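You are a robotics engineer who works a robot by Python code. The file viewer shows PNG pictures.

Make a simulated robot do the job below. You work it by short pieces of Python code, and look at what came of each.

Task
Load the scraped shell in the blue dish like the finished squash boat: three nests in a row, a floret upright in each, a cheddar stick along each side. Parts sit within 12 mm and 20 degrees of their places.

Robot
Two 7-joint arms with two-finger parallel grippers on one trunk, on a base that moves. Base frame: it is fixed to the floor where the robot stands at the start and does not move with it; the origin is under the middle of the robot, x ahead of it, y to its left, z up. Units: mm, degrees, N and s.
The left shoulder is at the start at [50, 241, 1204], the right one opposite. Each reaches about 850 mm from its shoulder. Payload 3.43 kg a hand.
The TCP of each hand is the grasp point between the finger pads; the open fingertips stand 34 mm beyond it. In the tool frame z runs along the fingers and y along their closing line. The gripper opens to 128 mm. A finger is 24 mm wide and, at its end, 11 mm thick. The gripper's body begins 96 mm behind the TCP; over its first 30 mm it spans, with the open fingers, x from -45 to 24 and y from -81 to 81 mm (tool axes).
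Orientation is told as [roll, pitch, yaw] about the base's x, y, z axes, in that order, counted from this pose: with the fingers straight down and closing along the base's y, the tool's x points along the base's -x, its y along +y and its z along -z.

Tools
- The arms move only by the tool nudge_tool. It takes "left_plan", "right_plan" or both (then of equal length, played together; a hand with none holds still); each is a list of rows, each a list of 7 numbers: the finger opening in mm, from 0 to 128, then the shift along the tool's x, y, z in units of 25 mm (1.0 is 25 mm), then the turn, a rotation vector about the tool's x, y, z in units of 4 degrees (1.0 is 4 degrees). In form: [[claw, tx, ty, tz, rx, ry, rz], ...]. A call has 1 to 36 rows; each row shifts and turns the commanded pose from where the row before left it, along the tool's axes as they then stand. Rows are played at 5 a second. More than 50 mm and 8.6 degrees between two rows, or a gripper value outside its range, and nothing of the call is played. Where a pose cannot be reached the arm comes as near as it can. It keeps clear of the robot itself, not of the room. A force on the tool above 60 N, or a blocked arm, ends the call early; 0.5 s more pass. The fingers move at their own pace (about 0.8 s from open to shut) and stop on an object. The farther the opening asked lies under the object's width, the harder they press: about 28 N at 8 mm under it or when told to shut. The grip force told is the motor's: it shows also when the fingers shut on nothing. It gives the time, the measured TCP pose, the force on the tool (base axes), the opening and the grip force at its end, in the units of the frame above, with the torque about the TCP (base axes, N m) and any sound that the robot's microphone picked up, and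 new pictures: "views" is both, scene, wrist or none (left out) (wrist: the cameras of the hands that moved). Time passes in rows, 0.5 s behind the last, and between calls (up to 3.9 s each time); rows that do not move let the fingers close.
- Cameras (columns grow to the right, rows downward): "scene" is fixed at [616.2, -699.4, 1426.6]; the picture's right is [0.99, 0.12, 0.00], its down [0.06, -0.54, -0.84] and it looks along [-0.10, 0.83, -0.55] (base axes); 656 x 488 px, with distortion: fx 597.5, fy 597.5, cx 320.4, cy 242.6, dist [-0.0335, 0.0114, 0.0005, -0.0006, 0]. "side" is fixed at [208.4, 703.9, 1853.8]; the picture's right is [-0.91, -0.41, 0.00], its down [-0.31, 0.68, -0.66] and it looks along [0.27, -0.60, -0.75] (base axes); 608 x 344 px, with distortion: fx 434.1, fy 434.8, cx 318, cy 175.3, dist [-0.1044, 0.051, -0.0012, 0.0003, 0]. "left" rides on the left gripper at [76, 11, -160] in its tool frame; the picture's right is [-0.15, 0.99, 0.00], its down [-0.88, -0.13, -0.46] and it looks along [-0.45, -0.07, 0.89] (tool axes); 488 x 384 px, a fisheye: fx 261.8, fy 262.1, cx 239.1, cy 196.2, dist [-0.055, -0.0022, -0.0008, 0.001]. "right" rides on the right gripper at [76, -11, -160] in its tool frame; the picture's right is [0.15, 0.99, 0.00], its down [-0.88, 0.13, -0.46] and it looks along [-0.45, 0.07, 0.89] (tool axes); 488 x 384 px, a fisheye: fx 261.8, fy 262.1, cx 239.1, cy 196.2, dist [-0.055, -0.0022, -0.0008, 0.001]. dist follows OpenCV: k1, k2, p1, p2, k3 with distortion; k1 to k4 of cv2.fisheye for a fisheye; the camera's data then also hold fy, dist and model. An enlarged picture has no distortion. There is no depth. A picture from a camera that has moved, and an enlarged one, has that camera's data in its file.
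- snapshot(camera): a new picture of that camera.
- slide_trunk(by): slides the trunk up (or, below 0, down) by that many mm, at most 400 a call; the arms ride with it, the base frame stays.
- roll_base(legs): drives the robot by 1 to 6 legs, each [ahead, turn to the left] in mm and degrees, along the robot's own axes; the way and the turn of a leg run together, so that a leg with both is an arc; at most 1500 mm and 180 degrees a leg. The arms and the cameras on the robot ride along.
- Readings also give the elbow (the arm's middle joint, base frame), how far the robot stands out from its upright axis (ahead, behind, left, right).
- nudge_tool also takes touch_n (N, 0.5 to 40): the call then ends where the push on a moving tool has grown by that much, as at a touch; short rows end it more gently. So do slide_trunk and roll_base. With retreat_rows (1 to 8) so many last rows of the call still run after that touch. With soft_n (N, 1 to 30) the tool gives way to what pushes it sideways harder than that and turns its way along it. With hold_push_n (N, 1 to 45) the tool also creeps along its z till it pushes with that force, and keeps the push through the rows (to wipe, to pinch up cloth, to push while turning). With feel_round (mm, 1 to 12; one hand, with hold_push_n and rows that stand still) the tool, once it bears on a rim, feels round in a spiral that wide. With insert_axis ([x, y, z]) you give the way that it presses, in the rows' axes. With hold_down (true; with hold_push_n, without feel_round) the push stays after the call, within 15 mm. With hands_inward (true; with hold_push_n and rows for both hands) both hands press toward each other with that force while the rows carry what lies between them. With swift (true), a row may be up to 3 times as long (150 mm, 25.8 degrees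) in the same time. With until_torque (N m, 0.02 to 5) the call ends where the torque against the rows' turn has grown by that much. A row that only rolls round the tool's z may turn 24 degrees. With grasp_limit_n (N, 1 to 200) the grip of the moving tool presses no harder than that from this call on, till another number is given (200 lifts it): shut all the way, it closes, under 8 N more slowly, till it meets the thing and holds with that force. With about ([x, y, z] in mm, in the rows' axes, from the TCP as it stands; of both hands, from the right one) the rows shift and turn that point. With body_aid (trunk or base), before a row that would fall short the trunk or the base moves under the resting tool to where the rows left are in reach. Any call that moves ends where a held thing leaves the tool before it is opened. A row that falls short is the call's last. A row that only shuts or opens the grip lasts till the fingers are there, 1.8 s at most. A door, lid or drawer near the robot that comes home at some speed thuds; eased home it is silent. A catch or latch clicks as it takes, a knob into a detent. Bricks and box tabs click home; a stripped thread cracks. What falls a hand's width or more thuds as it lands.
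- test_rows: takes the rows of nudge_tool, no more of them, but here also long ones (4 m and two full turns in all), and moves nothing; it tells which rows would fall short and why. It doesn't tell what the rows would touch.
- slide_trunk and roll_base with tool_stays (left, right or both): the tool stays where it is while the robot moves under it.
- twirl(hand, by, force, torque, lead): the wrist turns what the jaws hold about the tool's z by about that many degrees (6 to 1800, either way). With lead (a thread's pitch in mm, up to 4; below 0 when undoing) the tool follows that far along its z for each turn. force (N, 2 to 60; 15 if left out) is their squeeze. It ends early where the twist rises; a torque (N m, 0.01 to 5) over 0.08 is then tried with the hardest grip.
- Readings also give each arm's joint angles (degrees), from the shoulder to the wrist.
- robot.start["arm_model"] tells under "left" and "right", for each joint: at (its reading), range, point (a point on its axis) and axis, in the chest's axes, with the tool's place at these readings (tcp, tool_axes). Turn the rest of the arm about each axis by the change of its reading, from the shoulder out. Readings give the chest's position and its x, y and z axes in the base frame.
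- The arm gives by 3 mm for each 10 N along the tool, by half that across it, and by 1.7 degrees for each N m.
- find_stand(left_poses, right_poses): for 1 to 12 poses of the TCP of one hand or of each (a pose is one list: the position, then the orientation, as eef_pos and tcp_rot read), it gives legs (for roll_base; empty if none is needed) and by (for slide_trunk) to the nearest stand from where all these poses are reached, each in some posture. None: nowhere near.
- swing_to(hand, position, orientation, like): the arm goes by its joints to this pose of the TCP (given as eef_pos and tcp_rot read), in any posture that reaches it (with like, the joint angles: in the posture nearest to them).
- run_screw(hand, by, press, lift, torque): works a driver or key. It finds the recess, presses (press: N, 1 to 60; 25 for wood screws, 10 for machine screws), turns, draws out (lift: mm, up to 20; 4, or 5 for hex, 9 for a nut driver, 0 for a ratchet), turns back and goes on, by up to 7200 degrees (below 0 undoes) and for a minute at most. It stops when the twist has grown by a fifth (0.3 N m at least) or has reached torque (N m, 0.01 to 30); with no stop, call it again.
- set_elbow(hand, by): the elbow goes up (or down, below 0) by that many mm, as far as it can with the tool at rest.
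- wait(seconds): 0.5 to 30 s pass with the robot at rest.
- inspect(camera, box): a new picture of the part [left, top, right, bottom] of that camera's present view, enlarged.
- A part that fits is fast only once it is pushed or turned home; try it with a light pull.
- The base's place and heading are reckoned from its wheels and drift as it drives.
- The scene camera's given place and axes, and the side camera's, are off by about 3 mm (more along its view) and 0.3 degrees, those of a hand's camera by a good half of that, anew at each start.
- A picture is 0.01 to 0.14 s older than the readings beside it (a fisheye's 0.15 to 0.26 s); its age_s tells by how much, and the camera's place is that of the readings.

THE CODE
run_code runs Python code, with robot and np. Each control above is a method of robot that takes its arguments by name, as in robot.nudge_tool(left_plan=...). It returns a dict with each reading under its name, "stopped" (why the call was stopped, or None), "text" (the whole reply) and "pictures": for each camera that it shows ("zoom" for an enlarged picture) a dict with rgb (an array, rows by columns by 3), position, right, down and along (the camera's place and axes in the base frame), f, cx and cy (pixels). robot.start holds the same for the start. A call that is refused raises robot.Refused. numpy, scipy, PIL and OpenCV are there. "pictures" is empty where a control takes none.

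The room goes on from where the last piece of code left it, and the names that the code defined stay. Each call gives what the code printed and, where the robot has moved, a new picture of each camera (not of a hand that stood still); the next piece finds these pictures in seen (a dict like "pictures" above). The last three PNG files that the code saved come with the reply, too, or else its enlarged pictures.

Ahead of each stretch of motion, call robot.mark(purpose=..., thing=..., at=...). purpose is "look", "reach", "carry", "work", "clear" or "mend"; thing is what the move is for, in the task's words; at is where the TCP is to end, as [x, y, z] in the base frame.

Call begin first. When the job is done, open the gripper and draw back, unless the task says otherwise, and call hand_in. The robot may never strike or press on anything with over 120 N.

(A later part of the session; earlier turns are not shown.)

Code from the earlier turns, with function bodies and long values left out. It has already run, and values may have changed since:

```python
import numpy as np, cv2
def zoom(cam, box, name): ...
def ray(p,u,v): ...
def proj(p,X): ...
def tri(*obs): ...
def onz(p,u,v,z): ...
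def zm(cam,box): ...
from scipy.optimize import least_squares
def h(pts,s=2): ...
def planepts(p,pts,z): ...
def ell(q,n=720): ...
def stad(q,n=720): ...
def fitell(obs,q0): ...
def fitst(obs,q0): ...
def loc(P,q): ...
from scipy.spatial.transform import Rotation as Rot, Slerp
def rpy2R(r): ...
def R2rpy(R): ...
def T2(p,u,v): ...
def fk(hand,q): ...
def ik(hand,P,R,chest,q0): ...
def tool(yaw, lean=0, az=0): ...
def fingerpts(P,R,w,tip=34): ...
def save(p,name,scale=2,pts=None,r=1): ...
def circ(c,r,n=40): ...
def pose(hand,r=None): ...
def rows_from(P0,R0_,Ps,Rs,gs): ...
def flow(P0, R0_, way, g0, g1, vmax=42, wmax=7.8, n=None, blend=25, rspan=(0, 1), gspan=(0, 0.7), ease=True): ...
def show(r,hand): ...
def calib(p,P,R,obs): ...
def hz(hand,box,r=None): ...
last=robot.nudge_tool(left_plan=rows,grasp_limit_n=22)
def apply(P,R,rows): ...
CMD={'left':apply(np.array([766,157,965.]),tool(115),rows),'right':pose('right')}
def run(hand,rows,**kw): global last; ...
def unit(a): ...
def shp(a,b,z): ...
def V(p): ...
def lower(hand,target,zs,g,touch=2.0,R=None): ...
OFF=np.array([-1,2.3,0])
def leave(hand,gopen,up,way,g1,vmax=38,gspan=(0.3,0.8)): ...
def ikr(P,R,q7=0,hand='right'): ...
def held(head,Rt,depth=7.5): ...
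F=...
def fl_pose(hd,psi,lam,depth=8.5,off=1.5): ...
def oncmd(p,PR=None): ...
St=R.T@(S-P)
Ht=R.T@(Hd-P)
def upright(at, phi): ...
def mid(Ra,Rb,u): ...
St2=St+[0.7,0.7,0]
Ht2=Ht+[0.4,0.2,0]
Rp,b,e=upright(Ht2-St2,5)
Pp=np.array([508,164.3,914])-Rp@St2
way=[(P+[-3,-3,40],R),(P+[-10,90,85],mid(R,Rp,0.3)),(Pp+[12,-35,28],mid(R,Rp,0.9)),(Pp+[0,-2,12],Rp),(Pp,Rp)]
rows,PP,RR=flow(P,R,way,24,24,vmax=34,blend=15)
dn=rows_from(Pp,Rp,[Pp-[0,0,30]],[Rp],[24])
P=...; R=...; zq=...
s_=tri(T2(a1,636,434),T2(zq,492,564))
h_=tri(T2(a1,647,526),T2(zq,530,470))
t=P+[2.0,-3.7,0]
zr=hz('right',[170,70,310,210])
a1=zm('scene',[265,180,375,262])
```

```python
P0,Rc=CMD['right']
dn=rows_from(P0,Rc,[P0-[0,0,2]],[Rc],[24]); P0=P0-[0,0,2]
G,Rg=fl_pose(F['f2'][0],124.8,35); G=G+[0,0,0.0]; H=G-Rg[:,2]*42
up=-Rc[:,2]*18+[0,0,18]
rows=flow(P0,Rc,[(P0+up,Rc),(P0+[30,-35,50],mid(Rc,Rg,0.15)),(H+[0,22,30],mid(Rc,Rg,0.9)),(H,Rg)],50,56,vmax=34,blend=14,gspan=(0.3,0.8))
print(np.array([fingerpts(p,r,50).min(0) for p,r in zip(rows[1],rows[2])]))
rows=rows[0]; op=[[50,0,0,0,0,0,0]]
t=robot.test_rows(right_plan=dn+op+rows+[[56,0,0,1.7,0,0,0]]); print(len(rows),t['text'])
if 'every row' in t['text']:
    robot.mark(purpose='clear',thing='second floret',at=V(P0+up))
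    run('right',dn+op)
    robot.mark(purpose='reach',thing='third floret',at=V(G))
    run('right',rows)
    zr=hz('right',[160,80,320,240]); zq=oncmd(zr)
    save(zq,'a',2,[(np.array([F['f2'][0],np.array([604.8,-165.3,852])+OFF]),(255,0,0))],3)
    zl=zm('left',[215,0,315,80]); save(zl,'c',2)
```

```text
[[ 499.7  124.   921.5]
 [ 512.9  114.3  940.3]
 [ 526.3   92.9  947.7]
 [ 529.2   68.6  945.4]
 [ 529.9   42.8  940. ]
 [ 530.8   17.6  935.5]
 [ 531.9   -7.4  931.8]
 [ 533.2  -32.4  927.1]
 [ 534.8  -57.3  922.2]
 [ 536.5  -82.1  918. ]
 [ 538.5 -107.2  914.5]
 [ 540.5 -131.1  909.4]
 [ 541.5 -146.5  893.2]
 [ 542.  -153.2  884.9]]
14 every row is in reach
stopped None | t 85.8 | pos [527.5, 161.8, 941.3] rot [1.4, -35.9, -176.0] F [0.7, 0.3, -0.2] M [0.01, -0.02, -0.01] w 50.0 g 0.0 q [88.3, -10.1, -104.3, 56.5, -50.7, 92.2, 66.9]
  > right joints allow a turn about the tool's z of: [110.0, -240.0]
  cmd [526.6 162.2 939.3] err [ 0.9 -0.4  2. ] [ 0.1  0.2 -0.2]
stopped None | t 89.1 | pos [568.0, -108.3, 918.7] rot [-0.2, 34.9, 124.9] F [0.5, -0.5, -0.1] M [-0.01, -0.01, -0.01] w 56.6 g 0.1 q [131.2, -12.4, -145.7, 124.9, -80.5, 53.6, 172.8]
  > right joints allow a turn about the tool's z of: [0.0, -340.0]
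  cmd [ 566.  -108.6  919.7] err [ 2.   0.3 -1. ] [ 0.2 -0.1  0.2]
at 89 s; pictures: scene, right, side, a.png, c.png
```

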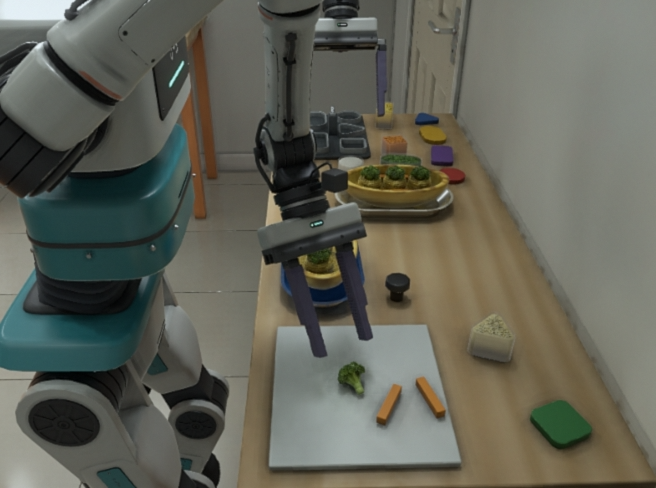

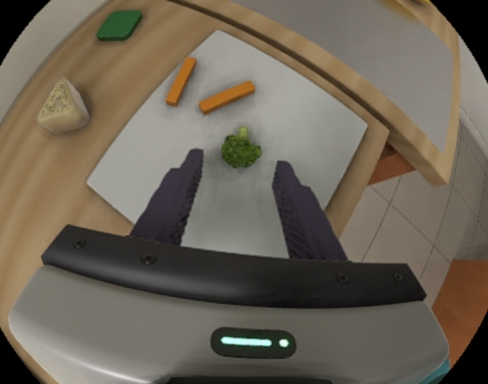

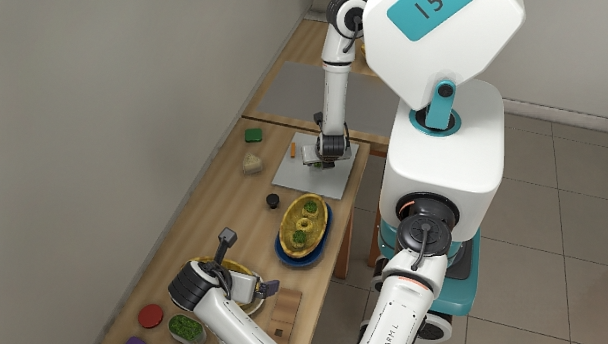

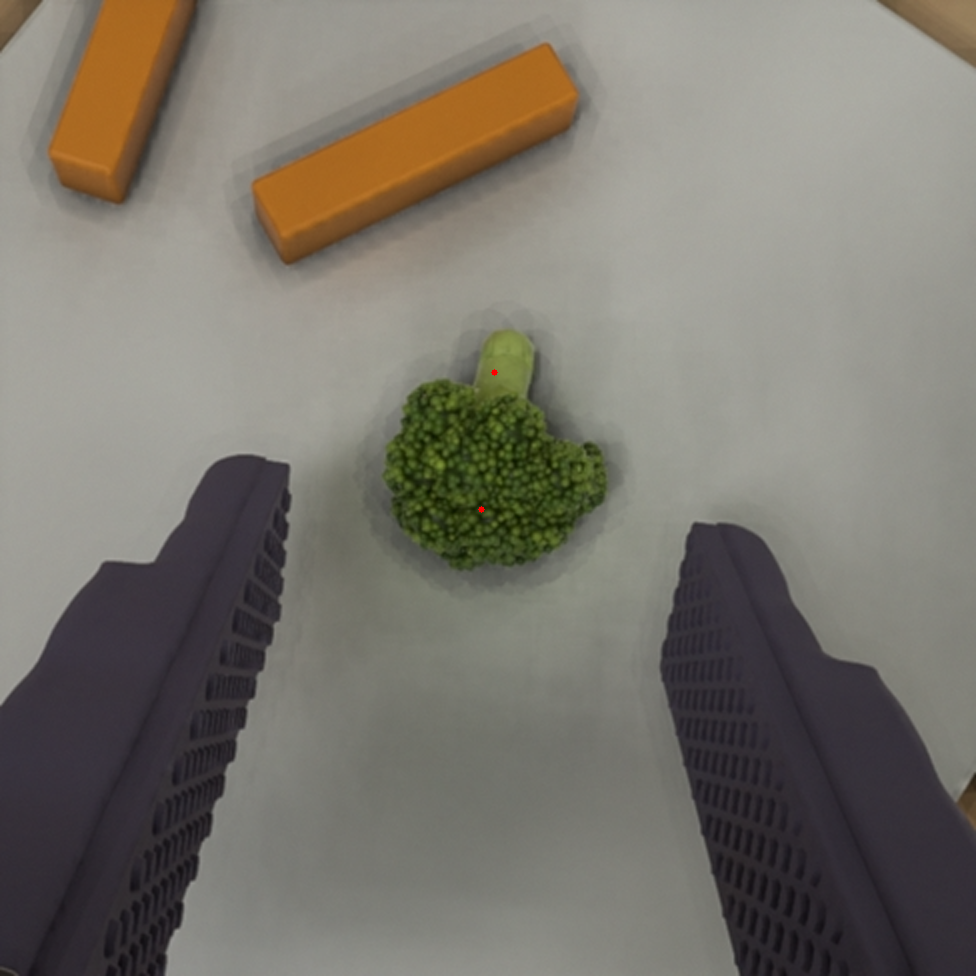

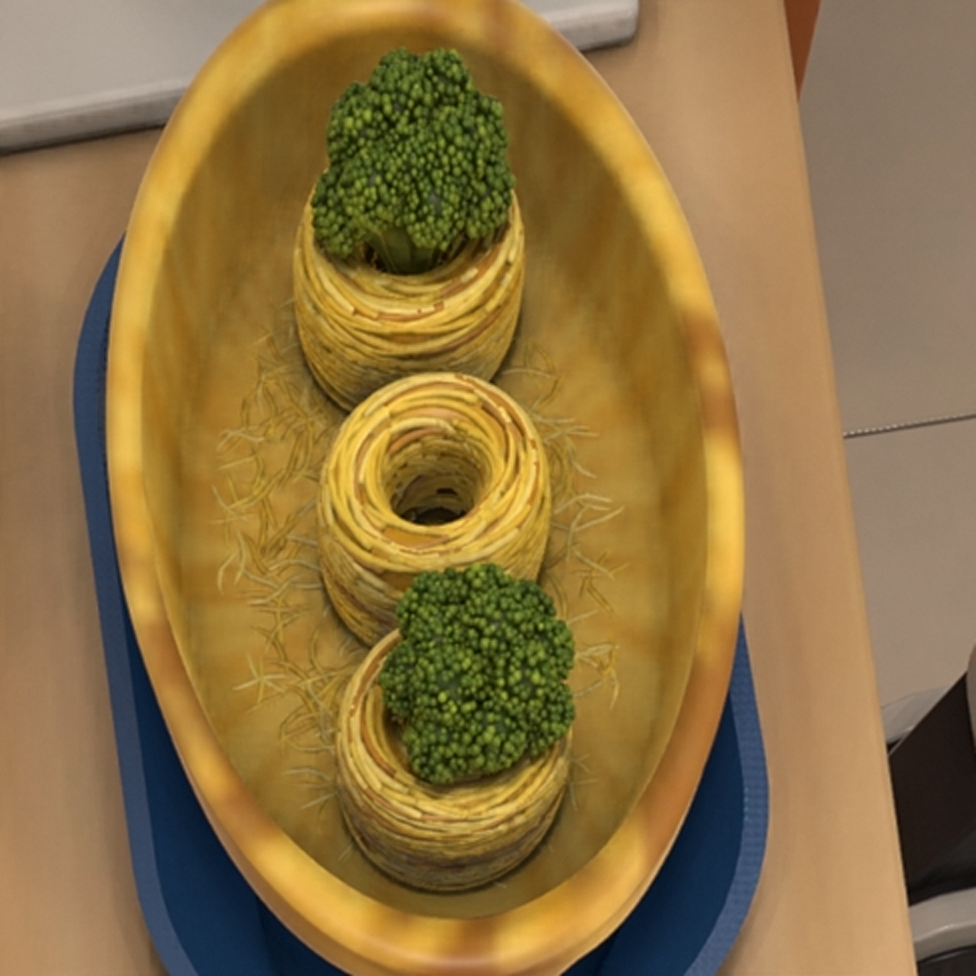

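```python
zrF2=zq
sS=zm('side',[270,195,340,260]); save(sS,'a',2)
zl=zm('left',[235,25,300,85]); save(zl,'b',2)
zl3=zm('left',[120,140,240,220]); save(zl3,'c',2)
```

```text
at 89 s; pictures: a.png, b.png, c.png
```

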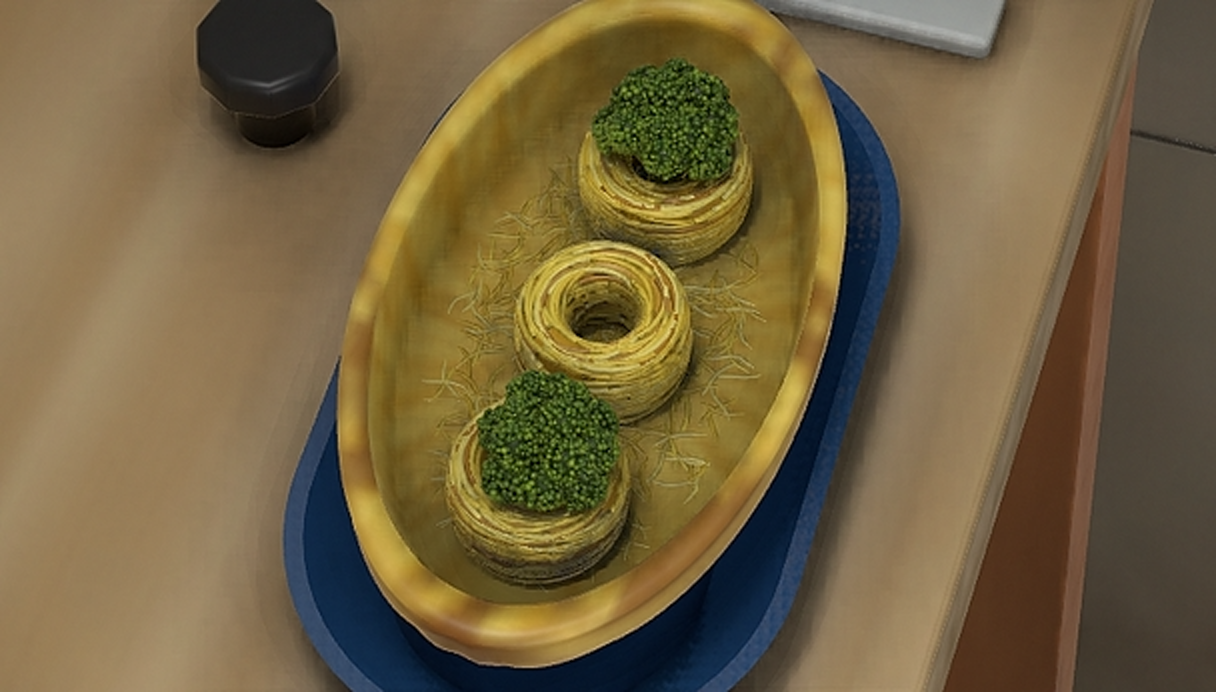

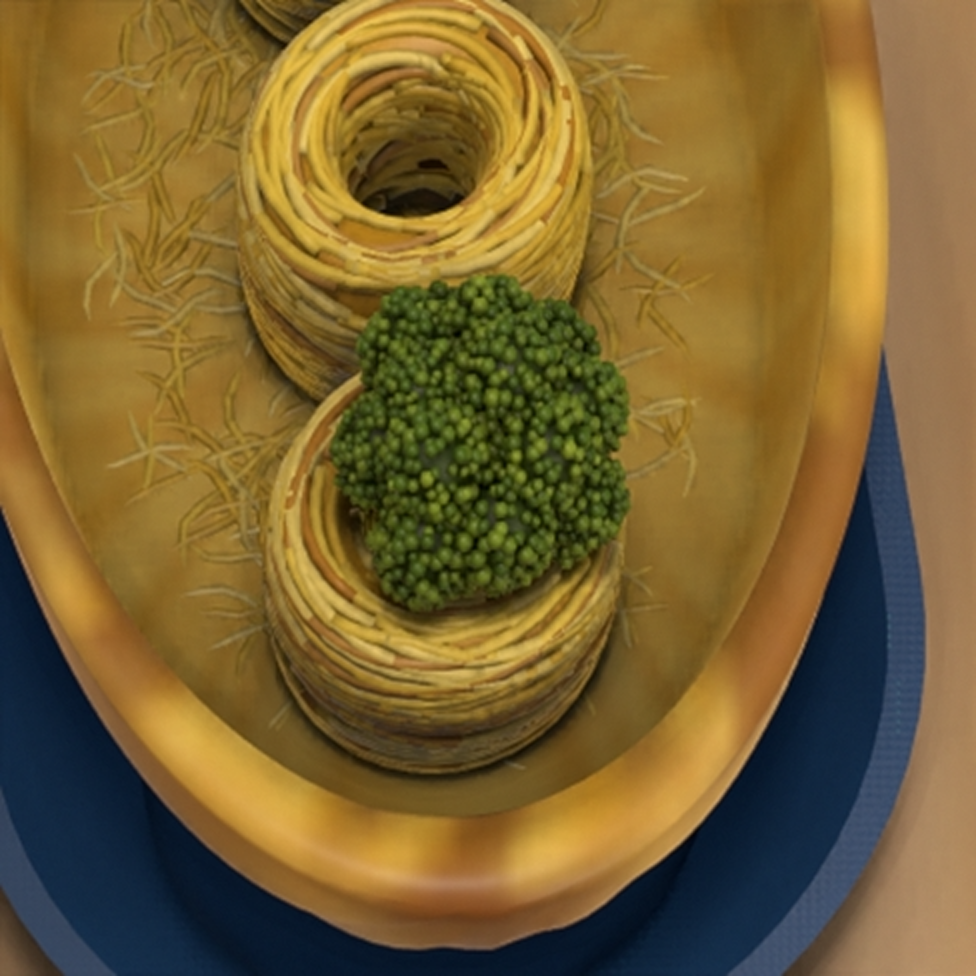

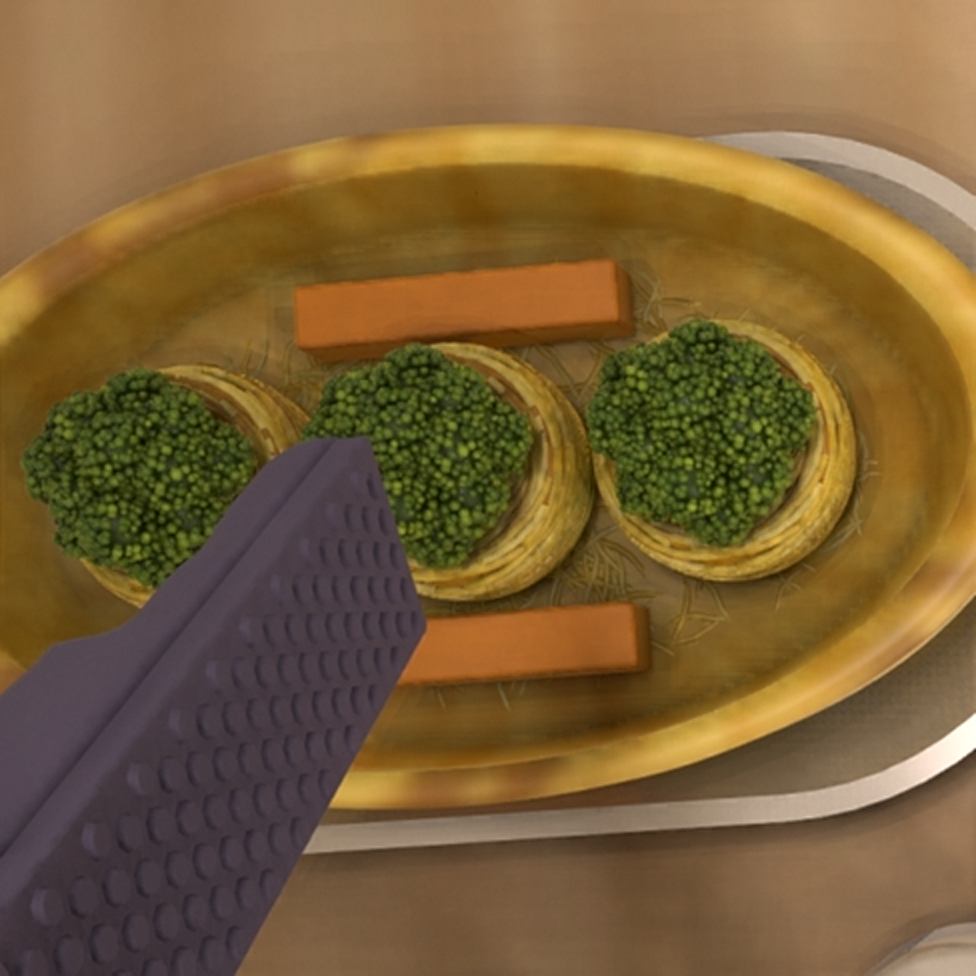

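```python
P,R=CMD['right']
G1=P+R@np.array([4.6,0.9,42])
rows=flow(P,R,[(G1,R)],56,56,vmax=12)[0]
print(G1,robot.test_rows(right_plan=rows)['text'])
robot.mark(purpose='reach',thing='third floret',at=V(G1))
r=run('right',rows,touch_n=4)
if not r['stopped']:
    run('right',[[24,0,0,0,0,0,0]],grasp_limit_n=10)
zr=hz('right',[160,80,320,240]); zq=oncmd(zr); P,R=CMD['right']
save(zq,'a',2,[(np.array([P+R@St,P+R@Ht]),(255,0,0))],3)
a1=zm('scene',[265,200,375,282]); save(a1,'b',2)
```

```text
[ 581.2 -132.   887.9] right hand would fall short: row 3 (row 3: joint 3, 7 at its end (1 is at the shoulder); short by 13.0 mm and 1.0 degrees; another posture of the arm reaches the last pose; with body_aid the robot looks for a place from which the rows are in reach)
stopped None | t 90.0 | pos [570.3, -113.9, 912.9] rot [0.5, 34.7, 125.2] F [-0.7, 0.3, -0.3] M [0.04, 0.01, 0.02] w 56.6 g 0.1 q [129.6, -11.0, -146.7, 124.4, -82.0, 54.0, 172.3]
  > right hand out of reach, approached as far as the arm can: row 2 (row 2: joint 3, 7 at its end (1 is at the shoulder); short by 8.0 mm and 0.0 degrees)
  > right joints allow a turn about the tool's z of: [0.0, -340.0]
  cmd [ 581.2 -132.   887.9] err [-10.9  18.1  25. ] [0.  0.5 0.1]
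stopped None | t 92.6 | pos [570.3, -113.8, 913.1] rot [0.5, 34.7, 125.1] F [0.5, -0.8, -0.6] M [0.02, 0.01, 0.02] w 26.4 g 0.1 q [129.6, -11.0, -146.7, 124.4, -82.1, 54.0, 172.3]
  > right joints allow a turn about the tool's z of: [0.0, -340.0]
  cmd [ 581.2 -132.   887.9] err [-10.9  18.2  25.2] [0.  0.5 0. ]
at 93 s; pictures: scene, right, side, a.png, b.png
```

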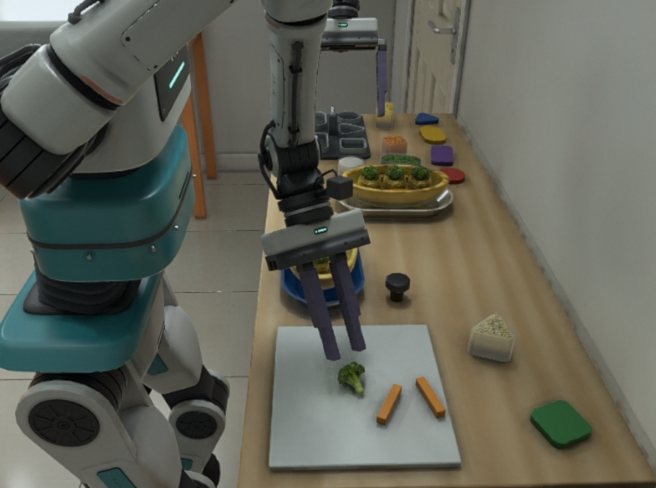

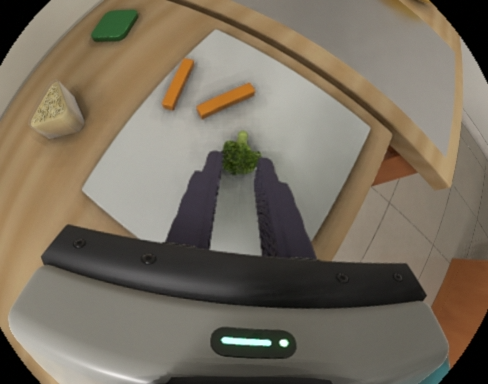

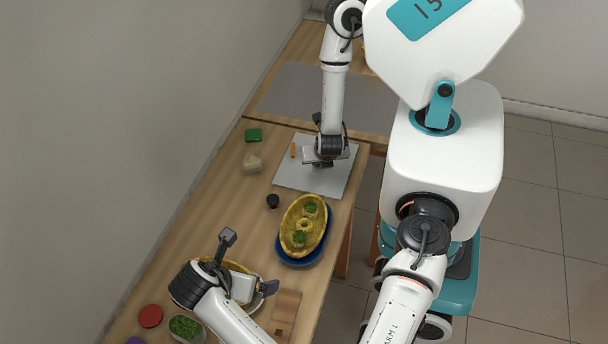

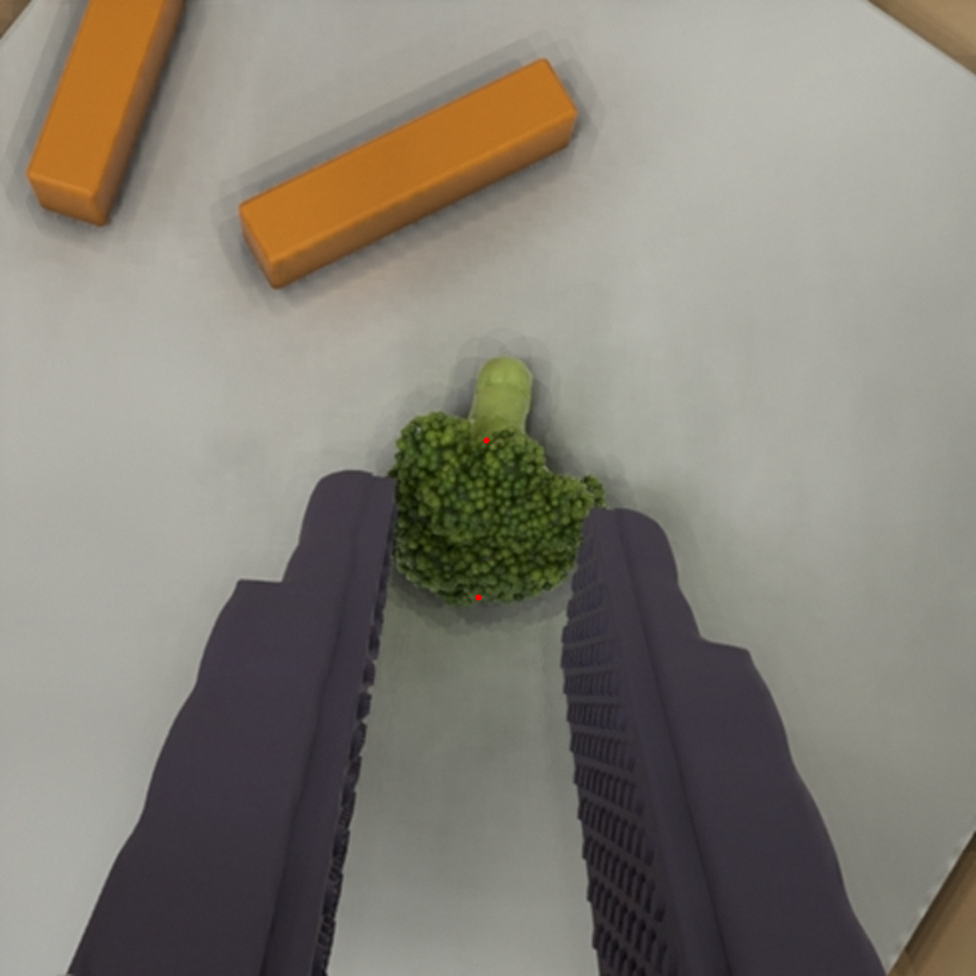

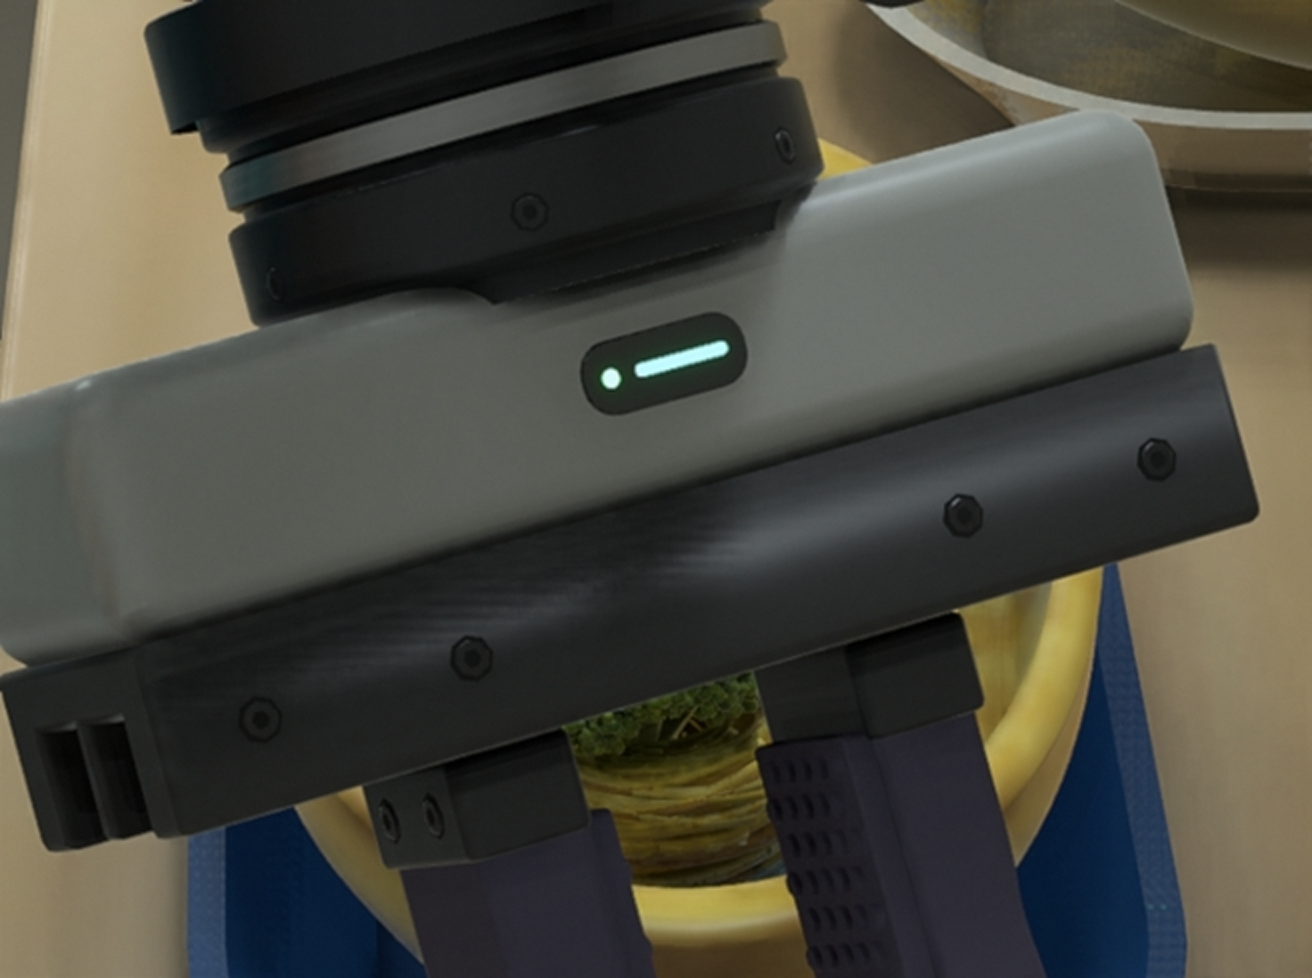

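```python
print(last['text'])
CHP=np.array(last['chest position']); CHR=np.array(last['chest axes']).T
def swivel(P,R,q1s,q0):
    out=[]; q=np.array(q0,float)
    for q1 in q1s:
        def res(x):
            qq=np.r_[q1,x]; p,Rr,_=fk('right',qq)
            return np.r_[CHR@p+CHP-P,300*Rot.from_matrix(CHR@Rr@R.T).as_rotvec()]
        s=least_squares(res,q[1:]); q=np.r_[q1,s.x]; print(q,round(np.linalg.norm(s.fun),1),CHR@fk('right',q)[2][3]+CHP)
q0=last['right_joint angles']
Pn,Rn=pose('right'); print('now'); swivel(Pn,Rn,range(130,65,-8),q0)
print('grasp'); swivel(G1,R,range(130,65,-8),q0)
```

```text
clock: 92.6
left_eef_pos: [529.7, 380.4, 1044.7]
left_tcp_rot: [-0.1, 31.6, 99.5]
left_wrist_force: [1.1, -1.4, 0.0]
left_mean force: [0.04, -0.05, -0.03]
left_moment: [0.01, -0.02, 0.04]
left_gripper_width: 127.9
left_grip_force: 0.1
left_joint angles: [86.3, 83.6, -78.9, 109.0, -59.7, 82.6, -63.4]
left_elbow: [219.4, 570.5, 1206.9]
right_eef_pos: [570.3, -113.8, 913.1]
right_tcp_rot: [0.5, 34.7, 125.1]
right_wrist_force: [0.5, -0.8, -0.6]
right_mean force: [-0.18, -0.04, 0.05]
right_moment: [0.02, 0.01, 0.02]
right_gripper_width: 26.4
right_grip_force: 0.1
right_joint angles: [129.6, -11.0, -146.7, 124.4, -82.1, 54.0, 172.3]
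right_elbow: [511.7, -110.3, 1384.5]
right joints allow a turn about the tool's z of: [0.0, -340.0]
trunk travel left (down, up): [-378.0, 23.0]
robot x, y, heading: [195.2, 15.1, 8.3]
stands out: [465.0, 280.0, 607.0, 300.0]
chest position: [193.8, 14.1, 1205.9]
chest axes: [[0.9892, 0.1464, 0.0], [-0.1464, 0.9892, 0.0], [0.0, 0.0, 1.0]]
now
[ 130.   -11.2 -146.8  124.4  -81.5   53.8  172. ] 0.0 [ 507.7 -111.4 1387.1]
[ 122.    -0.5 -140.   124.4  -89.    67.5  173.3] 0.0 [ 544.4 -162.2 1357.1]
[ 114.     8.  -133.   124.4  -94.8   79.4  172.9] 0.0 [ 567.5 -203.1 1319.1]
[ 106.    14.4 -125.7  124.4  -99.8   89.8  171.6] 0.0 [ 580.1 -234.5 1278.5]
[  98.    19.2 -118.2  124.4 -104.6   98.9  169.6] 0.0 [ 584.9 -257.9 1238. ]
[  90.    22.6 -110.8  124.4 -109.3  107.   167.1] 0.0 [ 583.7 -274.8 1198.7]
[  82.    24.8 -103.2  124.4 -114.3  114.3  163.9] 0.0 [ 578.  -286.5 1161. ]
[  74.    26.   -95.6  124.4 -119.8  121.   160.1] 0.0 [ 568.5 -293.6 1124.8]
[  66.    26.3  -88.1  124.4 -126.2  127.2  155.2] 0.0 [ 555.5 -296.6 1089.8]
grasp
[ 130.   -19.9 -156.3  123.6  -82.4   41.5  174.8] 0.0 [ 492.5  -71.  1377.4]
[ 122.    -5.  -148.3  123.6  -91.9   58.9  175.9] 0.0 [ 540.4 -140.5 1354.6]
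[ 114.     6.2 -140.3  123.6  -98.5   72.9  174.5] 0.0 [ 567.6 -195.2 1317.7]
[ 106.    14.4 -132.3  123.6 -104.    84.5  172.1] 0.0 [ 580.5 -236.1 1276.6]
[  98.    20.5 -124.3  123.6 -109.    94.1  169.3] 0.0 [ 583.9 -265.9 1235.9]
[  90.    24.8 -116.3  123.6 -113.9  102.3  166.1] 0.0 [ 581.  -287.4 1196.9]
[  82.    27.8 -108.4  123.6 -118.9  109.4  162.4] 0.0 [ 573.8 -302.4 1160.2]
[  74.    29.6 -100.4  123.6 -124.3  115.8  158.1] 0.0 [ 563.1 -312.3 1125.4]
[  66.    30.3  -92.4  123.6 -130.3  121.5  153.2] 0.0 [ 549.5 -317.8 1092.1]
at 93 s; pictures: none, as the robot has not moved
```

```python
CMD['right']=pose('right'); P,R=CMD['right']
zq=oncmd(zr)
S=onz(*T2(zq,505,381),852.5); Hd=onz(*T2(zq,492,508),862.5); print(S,Hd,np.degrees(np.arctan2(*(Hd-S)[[1,0]])))
for yaw,lam in ((123,35),(126,35),(128,35),(130,35),(125,30),(128,30),(125,25)):
    Rg=tool(yaw,lam,yaw); G=Hd-Rg@Ht
    rows=flow(P,R,[(G-Rg[:,2]*26,Rg),(G,Rg)],56,56,vmax=10,blend=3)[0]
    print(yaw,lam,G,robot.test_rows(right_plan=rows)['text'])
```

```text
[ 603.7 -165.6  852.5] [ 589.3 -144.4  862.5] 124.18612248637523
123 35 [ 580.8 -132.2  885.7] right hand would fall short: row 2 (row 2: joint 3, 7 at its end (1 is at the shoulder); short by 10.0 mm and 1.0 degrees; another posture of the arm reaches the last pose; with body_aid the robot looks for a place from which the rows are in reach)
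126 35 [ 580.1 -132.7  885.7] right hand would fall short: row 2 (row 2: joint 3, 7 at its end (1 is at the shoulder); short by 10.0 mm and 1.0 degrees; another posture of the arm reaches the last pose; with body_aid the robot looks for a place from which the rows are in reach)
128 35 [ 579.7 -133.   885.7] right hand would fall short: row 2 (row 2: joint 3, 7 at its end (1 is at the shoulder); short by 10.0 mm and 2.0 degrees; another posture of the arm reaches the last pose; with body_aid the robot looks for a place from which the rows are in reach)
130 35 [ 579.3 -133.3  885.7] right hand would fall short: row 2 (row 2: joint 3, 7 at its end (1 is at the shoulder); short by 11.0 mm and 3.0 degrees; another posture of the arm reaches the last pose; with body_aid the robot looks for a place from which the rows are in reach)
125 30 [ 581.5 -134.2  887. ] every row is in reach
128 30 [ 581.  -134.6  887. ] every row is in reach
125 25 [ 582.8 -136.   888. ] every row is in reach
at 93 s; pictures: scene, side
```

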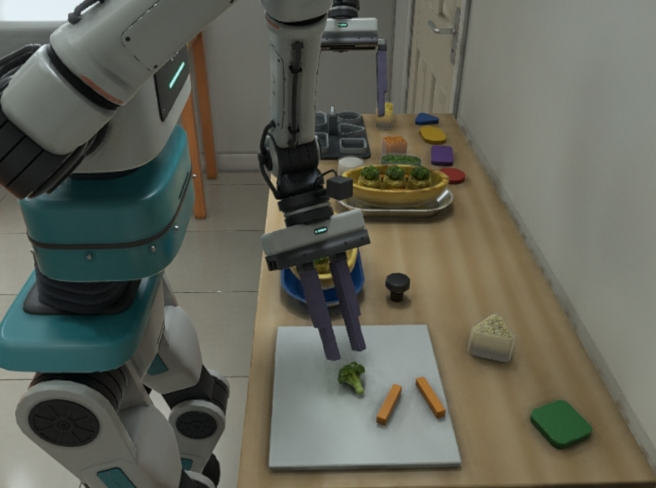

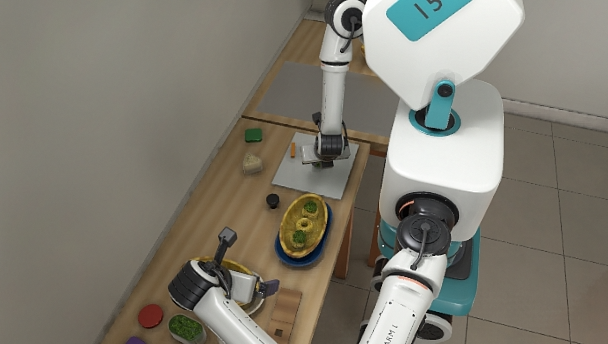

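```python
Rg=tool(124.8,29,124.8); G=Hd-Rg@(Ht+[0,0,-0.8])
op=[[56,0,0,0,0,0,0]]
rows=flow(P,R,[(G-Rg[:,2]*20,Rg),(G,Rg)],56,56,vmax=10,blend=4)[0]
S3=Rg.T@(S-G); H3=Rg.T@(Hd-G)
N2=np.array([516.,112.5,914])
def carry3(G,Rg,S3,H3,phi):
    Rp,b,e=upright(H3-S3,phi); Pp=N2-Rp@S3
    way=[(G+[0,-2,40],Rg),(G+[0,45,95],mid(Rg,Rp,0.35)),(Pp+[10,-35,32],mid(Rg,Rp,0.88)),(Pp+[0,-2,16],Rp),(Pp,Rp)]
    return flow(G,Rg,way,24,24,vmax=32,blend=12)+(Pp,Rp,b,e)
for phi in (-50,-60,-70):
    c,PP,RR,Pp,Rp,b,e=carry3(G,Rg,S3,H3,phi)
    t=robot.test_rows(right_plan=rows+c+rows_from(Pp,Rp,[Pp-[0,0,25]],[Rp],[24])); print(phi,b,e,len(c),t['text'])
t=robot.test_rows(right_plan=op+rows); print(G,fingerpts(G,Rg,40)[:,2].min(),t['text'])
if 'every row' in t['text']:
    robot.mark(purpose='mend',thing='third floret',at=V(G))
    run('right',op)
    r=run('right',rows,touch_n=4)
    zr=hz('right',[160,80,320,240]); zq=oncmd(zr); P,R=CMD['right']
    save(zq,'a',2,[(np.array([P+R@S3,P+R@H3]),(255,0,0))],3)
```

```text
-50 39.68332847379739 0.5718727816120708 13 every row is in reach
-60 39.68332847379739 0.5718727816120615 13 every row is in reach
-70 39.68332847379739 0.5718727816120862 13 every row is in reach
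[ 582.  -134.9  886.5] 850.9220500761965 every row is in reach
stopped None | t 93.4 | pos [570.3, -113.8, 913.1] rot [0.5, 34.7, 125.2] F [-0.1, 0.0, 1.0] M [-0.03, 0.02, -0.02] w 56.1 g 0.2 q [129.6, -11.0, -146.7, 124.4, -82.1, 54.0, 172.3]
  > right joints allow a turn about the tool's z of: [0.0, -340.0]
  cmd [ 570.3 -113.8  913.1] err [0. 0. 0.] [0.  0.  0.1]
stopped None | t 95.5 | pos [583.9, -134.4, 885.6] rot [-0.3, 29.2, 124.9] F [0.4, 0.4, 0.1] M [-0.03, 0.0, -0.03] w 56.1 g 0.1 q [120.3, 5.2, -146.2, 125.1, -96.5, 59.9, 172.1]
  > right joints allow a turn about the tool's z of: [0.0, -340.0]
  cmd [ 582.  -134.9  886.5] err [ 1.9  0.5 -0.9] [-0.  -0.3  0.2]
at 96 s; pictures: scene, right, side, a.png
```

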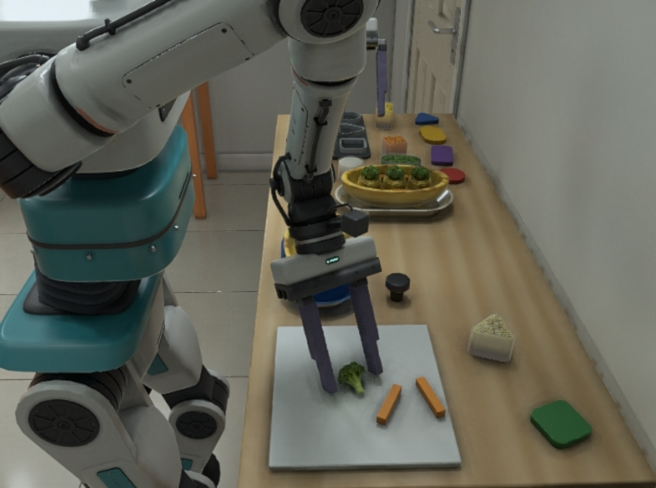

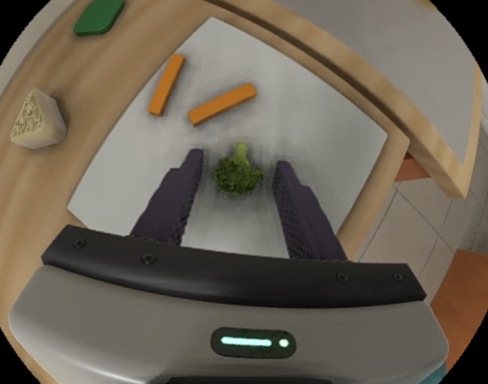

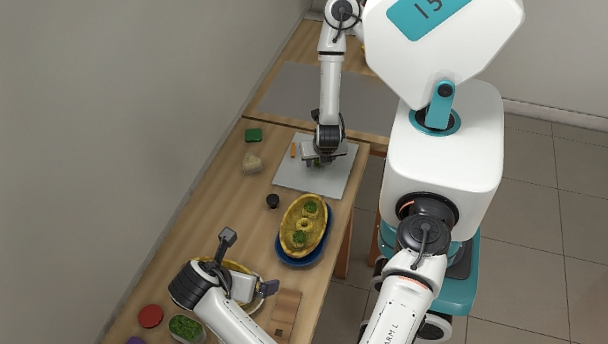

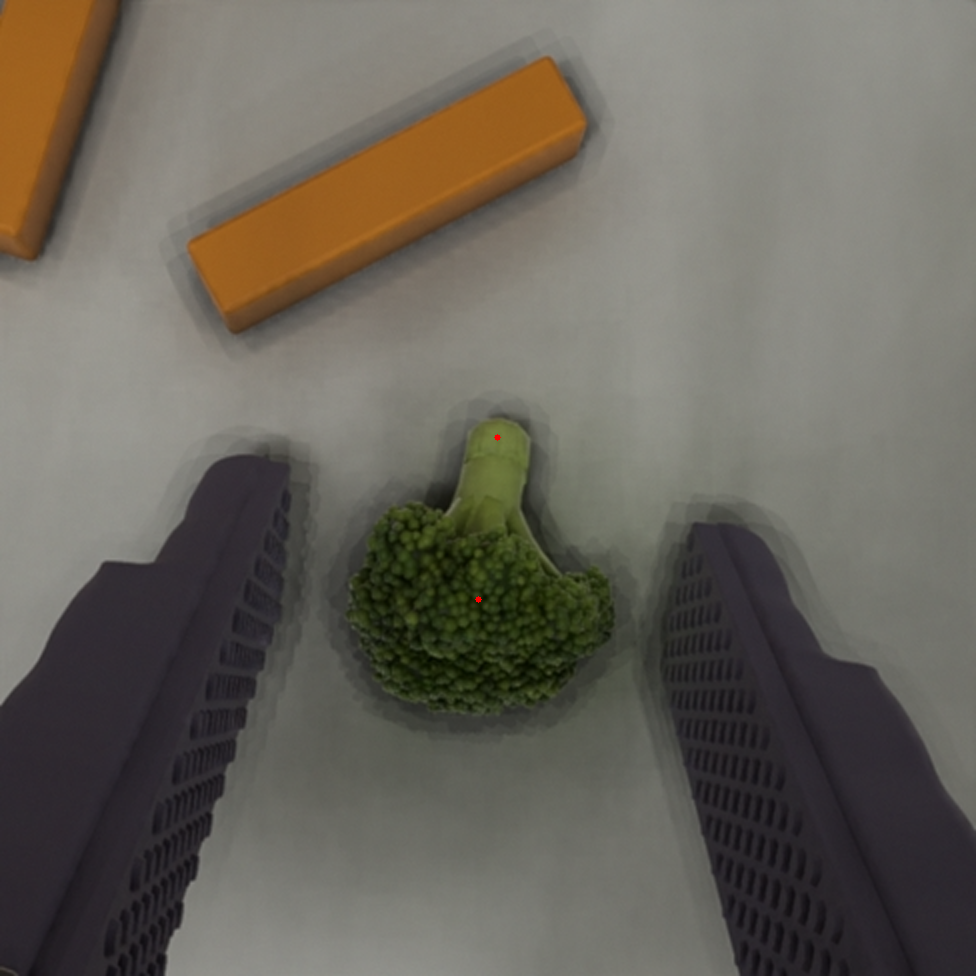

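```python
robot.mark(purpose='reach',thing='third floret',at=V(G))
run('right',[[24,0,0,0,0,0,0]],grasp_limit_n=10)
P,R=CMD['right']
c,PP,RR,Pp,Rp,b,e=carry3(P,R,S3,H3,-62)
path=np.array([p+r@S3 for p,r in zip(PP,RR)]); print(path)
t=robot.test_rows(right_plan=c+rows_from(Pp,Rp,[Pp-[0,0,25]],[Rp],[24])); print(t['text'])
ok=all(p[2]>932 for p in path if np.hypot(p[0]-522,p[1]-64)<30)
if 'every row' in t['text'] and ok and 34<last['right_gripper_width']<40:
    robot.mark(purpose='carry',thing='third floret',at=V(Pp-[0,0,24]))
    run('right',c)
    zr=hz('right',[170,70,310,210]); zq=oncmd(zr)
    P,R=CMD['right']
    save(zq,'a',2,[(np.array([P+R@S3,P+R@H3]),(255,0,0)),(circ([N2[0],N2[1],898.5],9),(0,0,255))],2)
    zl=zm('left',[215,0,315,80]); save(zl,'b',2)
    sS=zm('side',[270,190,340,255]); save(sS,'c',2)
```

```text
stopped None | t 97.6 | pos [583.8, -134.2, 885.4] rot [-0.3, 29.2, 124.9] F [1.4, -1.1, 0.1] M [0.0, 0.02, 0.0] w 36.8 g 8.5 q [120.2, 5.1, -146.2, 125.1, -96.4, 59.8, 172.2]
  > right joints allow a turn about the tool's z of: [0.0, -340.0]
  cmd [ 582.  -134.9  886.5] err [ 1.8  0.7 -1.1] [-0.  -0.3  0.2]
[[ 603.7 -166.4  868.9]
 [ 603.1 -163.4  894.7]
 [ 600.4 -145.3  907.6]
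 [ 597.4 -126.8  920.6]
 [ 593.7 -106.8  933.2]
 [ 582.7  -75.5  935.2]
 [ 570.5  -42.   936. ]
 [ 558.    -7.8  937.5]
 [ 545.8   25.9  939.8]
 [ 533.7   59.6  942.7]
 [ 522.5   91.4  936.7]
 [ 516.3  110.4  923.9]
 [ 516.   112.5  914. ]]
every row is in reach
stopped None | t 100.7 | pos [525.9, 97.1, 960.5] rot [-0.6, -39.6, 118.8] F [-0.3, -0.1, -0.2] M [0.01, -0.06, -0.01] w 36.8 g 8.3 q [96.2, 32.0, -109.3, 113.2, -63.4, 40.8, 134.4]
  > right joints allow a turn about the tool's z of: [100.0, -310.0]
  cmd [523.8  96.3 961.4] err [ 2.1  0.8 -0.9] [-0.1  0.1  0.4]
at 101 s; pictures: scene, right, side, a.png, b.png, c.png
```

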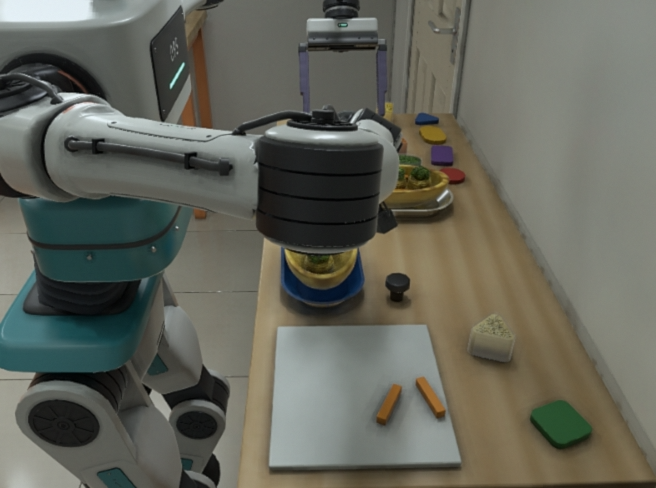

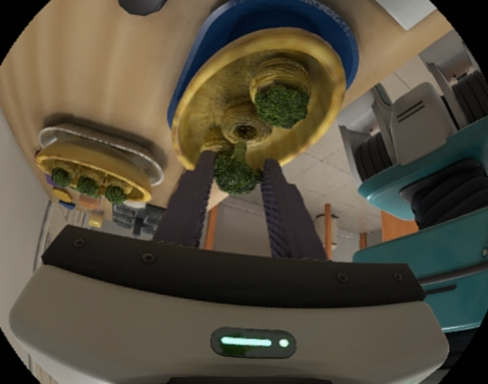

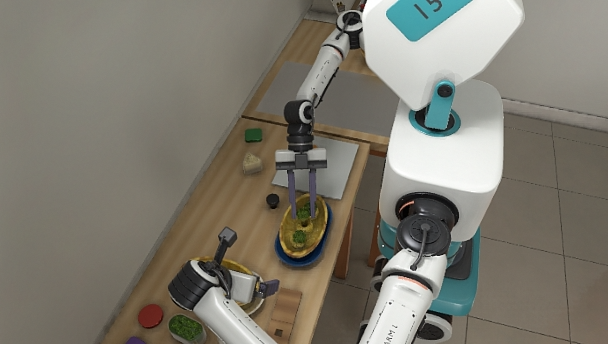

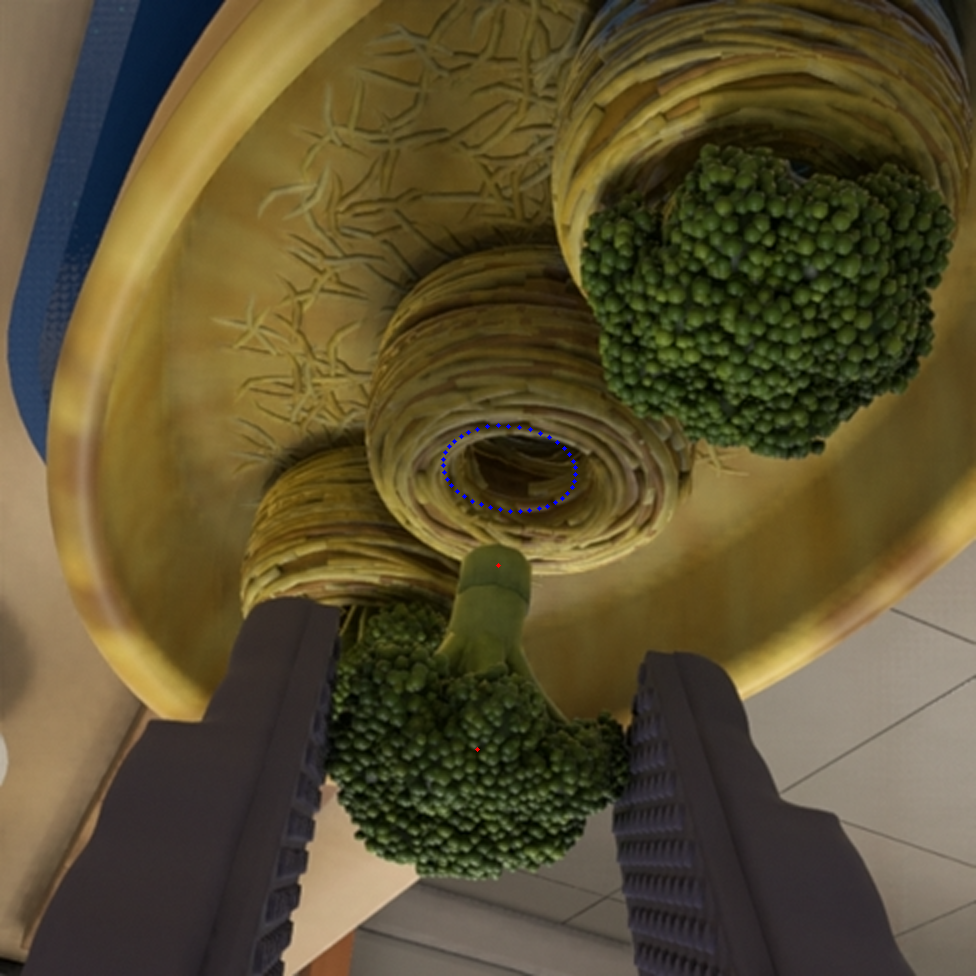

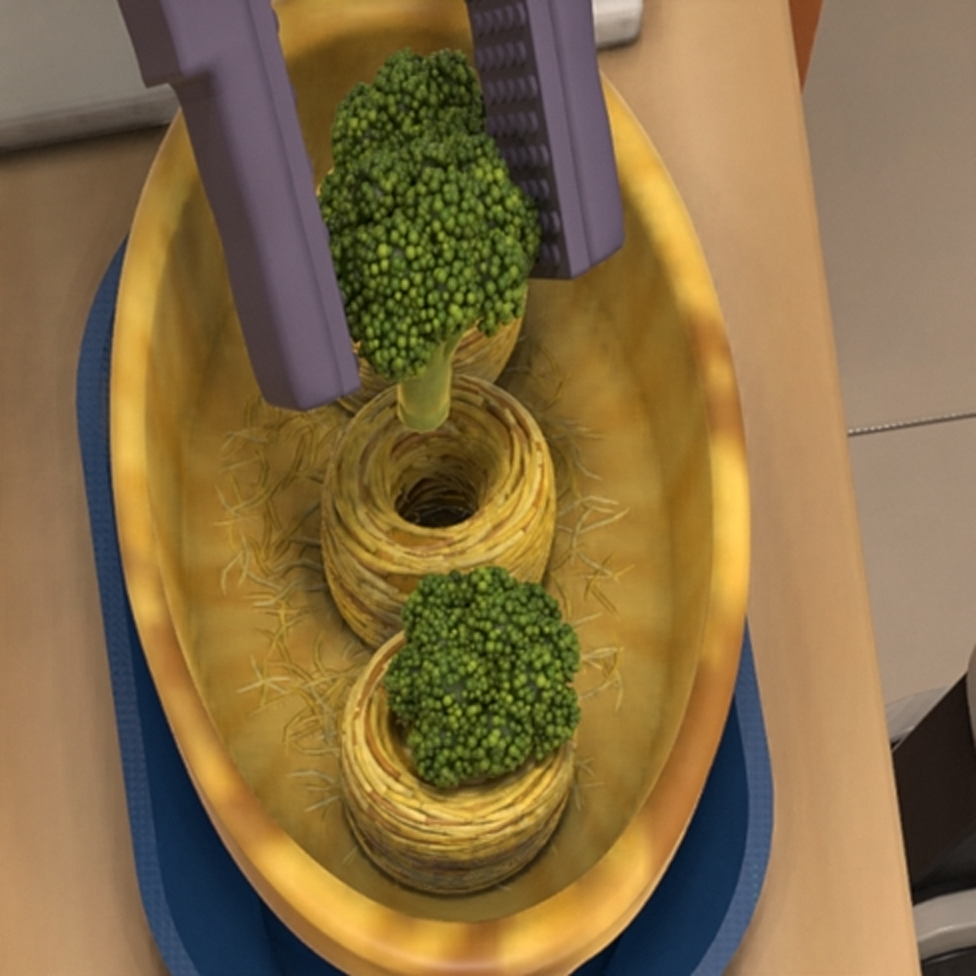

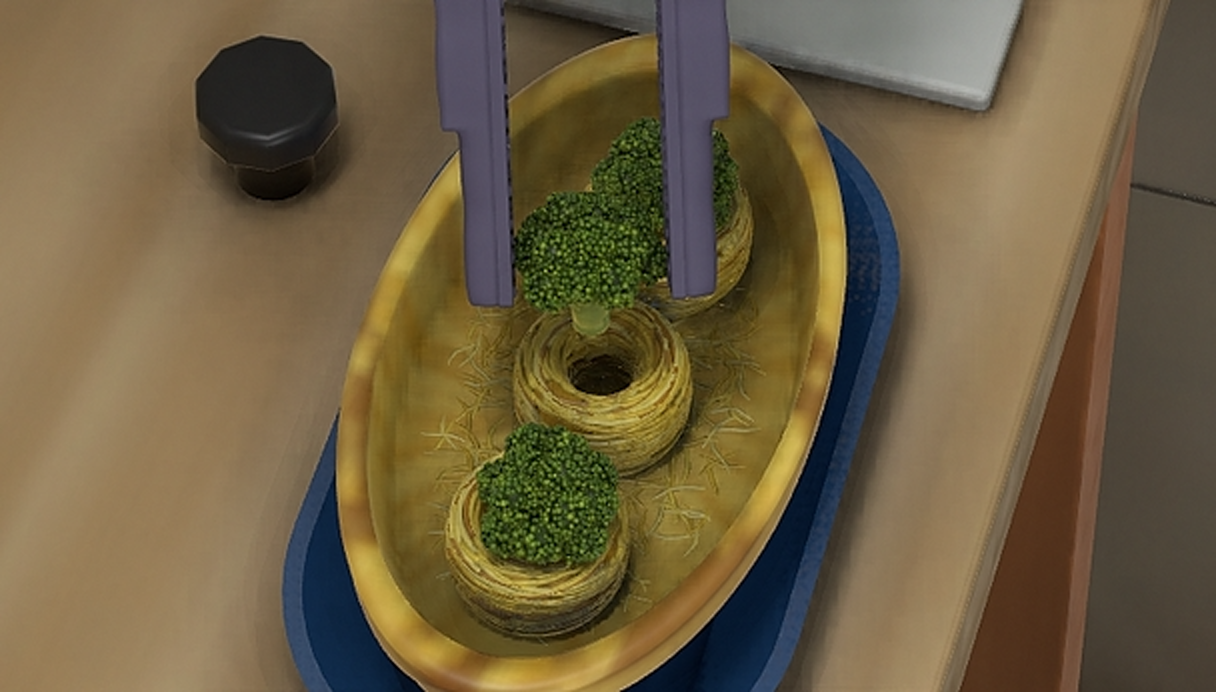

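```python
s_=tri(T2(zl,423,412),T2(zq,496,564),T2(sS,590,320)); h_=tri(T2(zl,440,478),T2(zq,527,482),T2(sS,602,362)); hd_=tri(T2(zl,424,250),T2(zq,477,757),T2(sS,588,250))
print(s_,h_,hd_,h_[0]-s_[0],hd_[0]-s_[0]); print(fingerpts(P,R,37)[:,2].min())
```

```text
(array([517.5, 112.2, 914.3]), [2.7, 0.9, 2.8]) (array([514.1, 112.5, 899.2]), [2.3, 1.0, 2.5]) (array([517.8, 111.1, 943.4]), [2.1, 1.0, 2.1]) [ -3.4   0.3 -15.1] [ 0.3 -1.1 29.1]
927.2576256564848
at 101 s; pictures: none, as the robot has not moved
```

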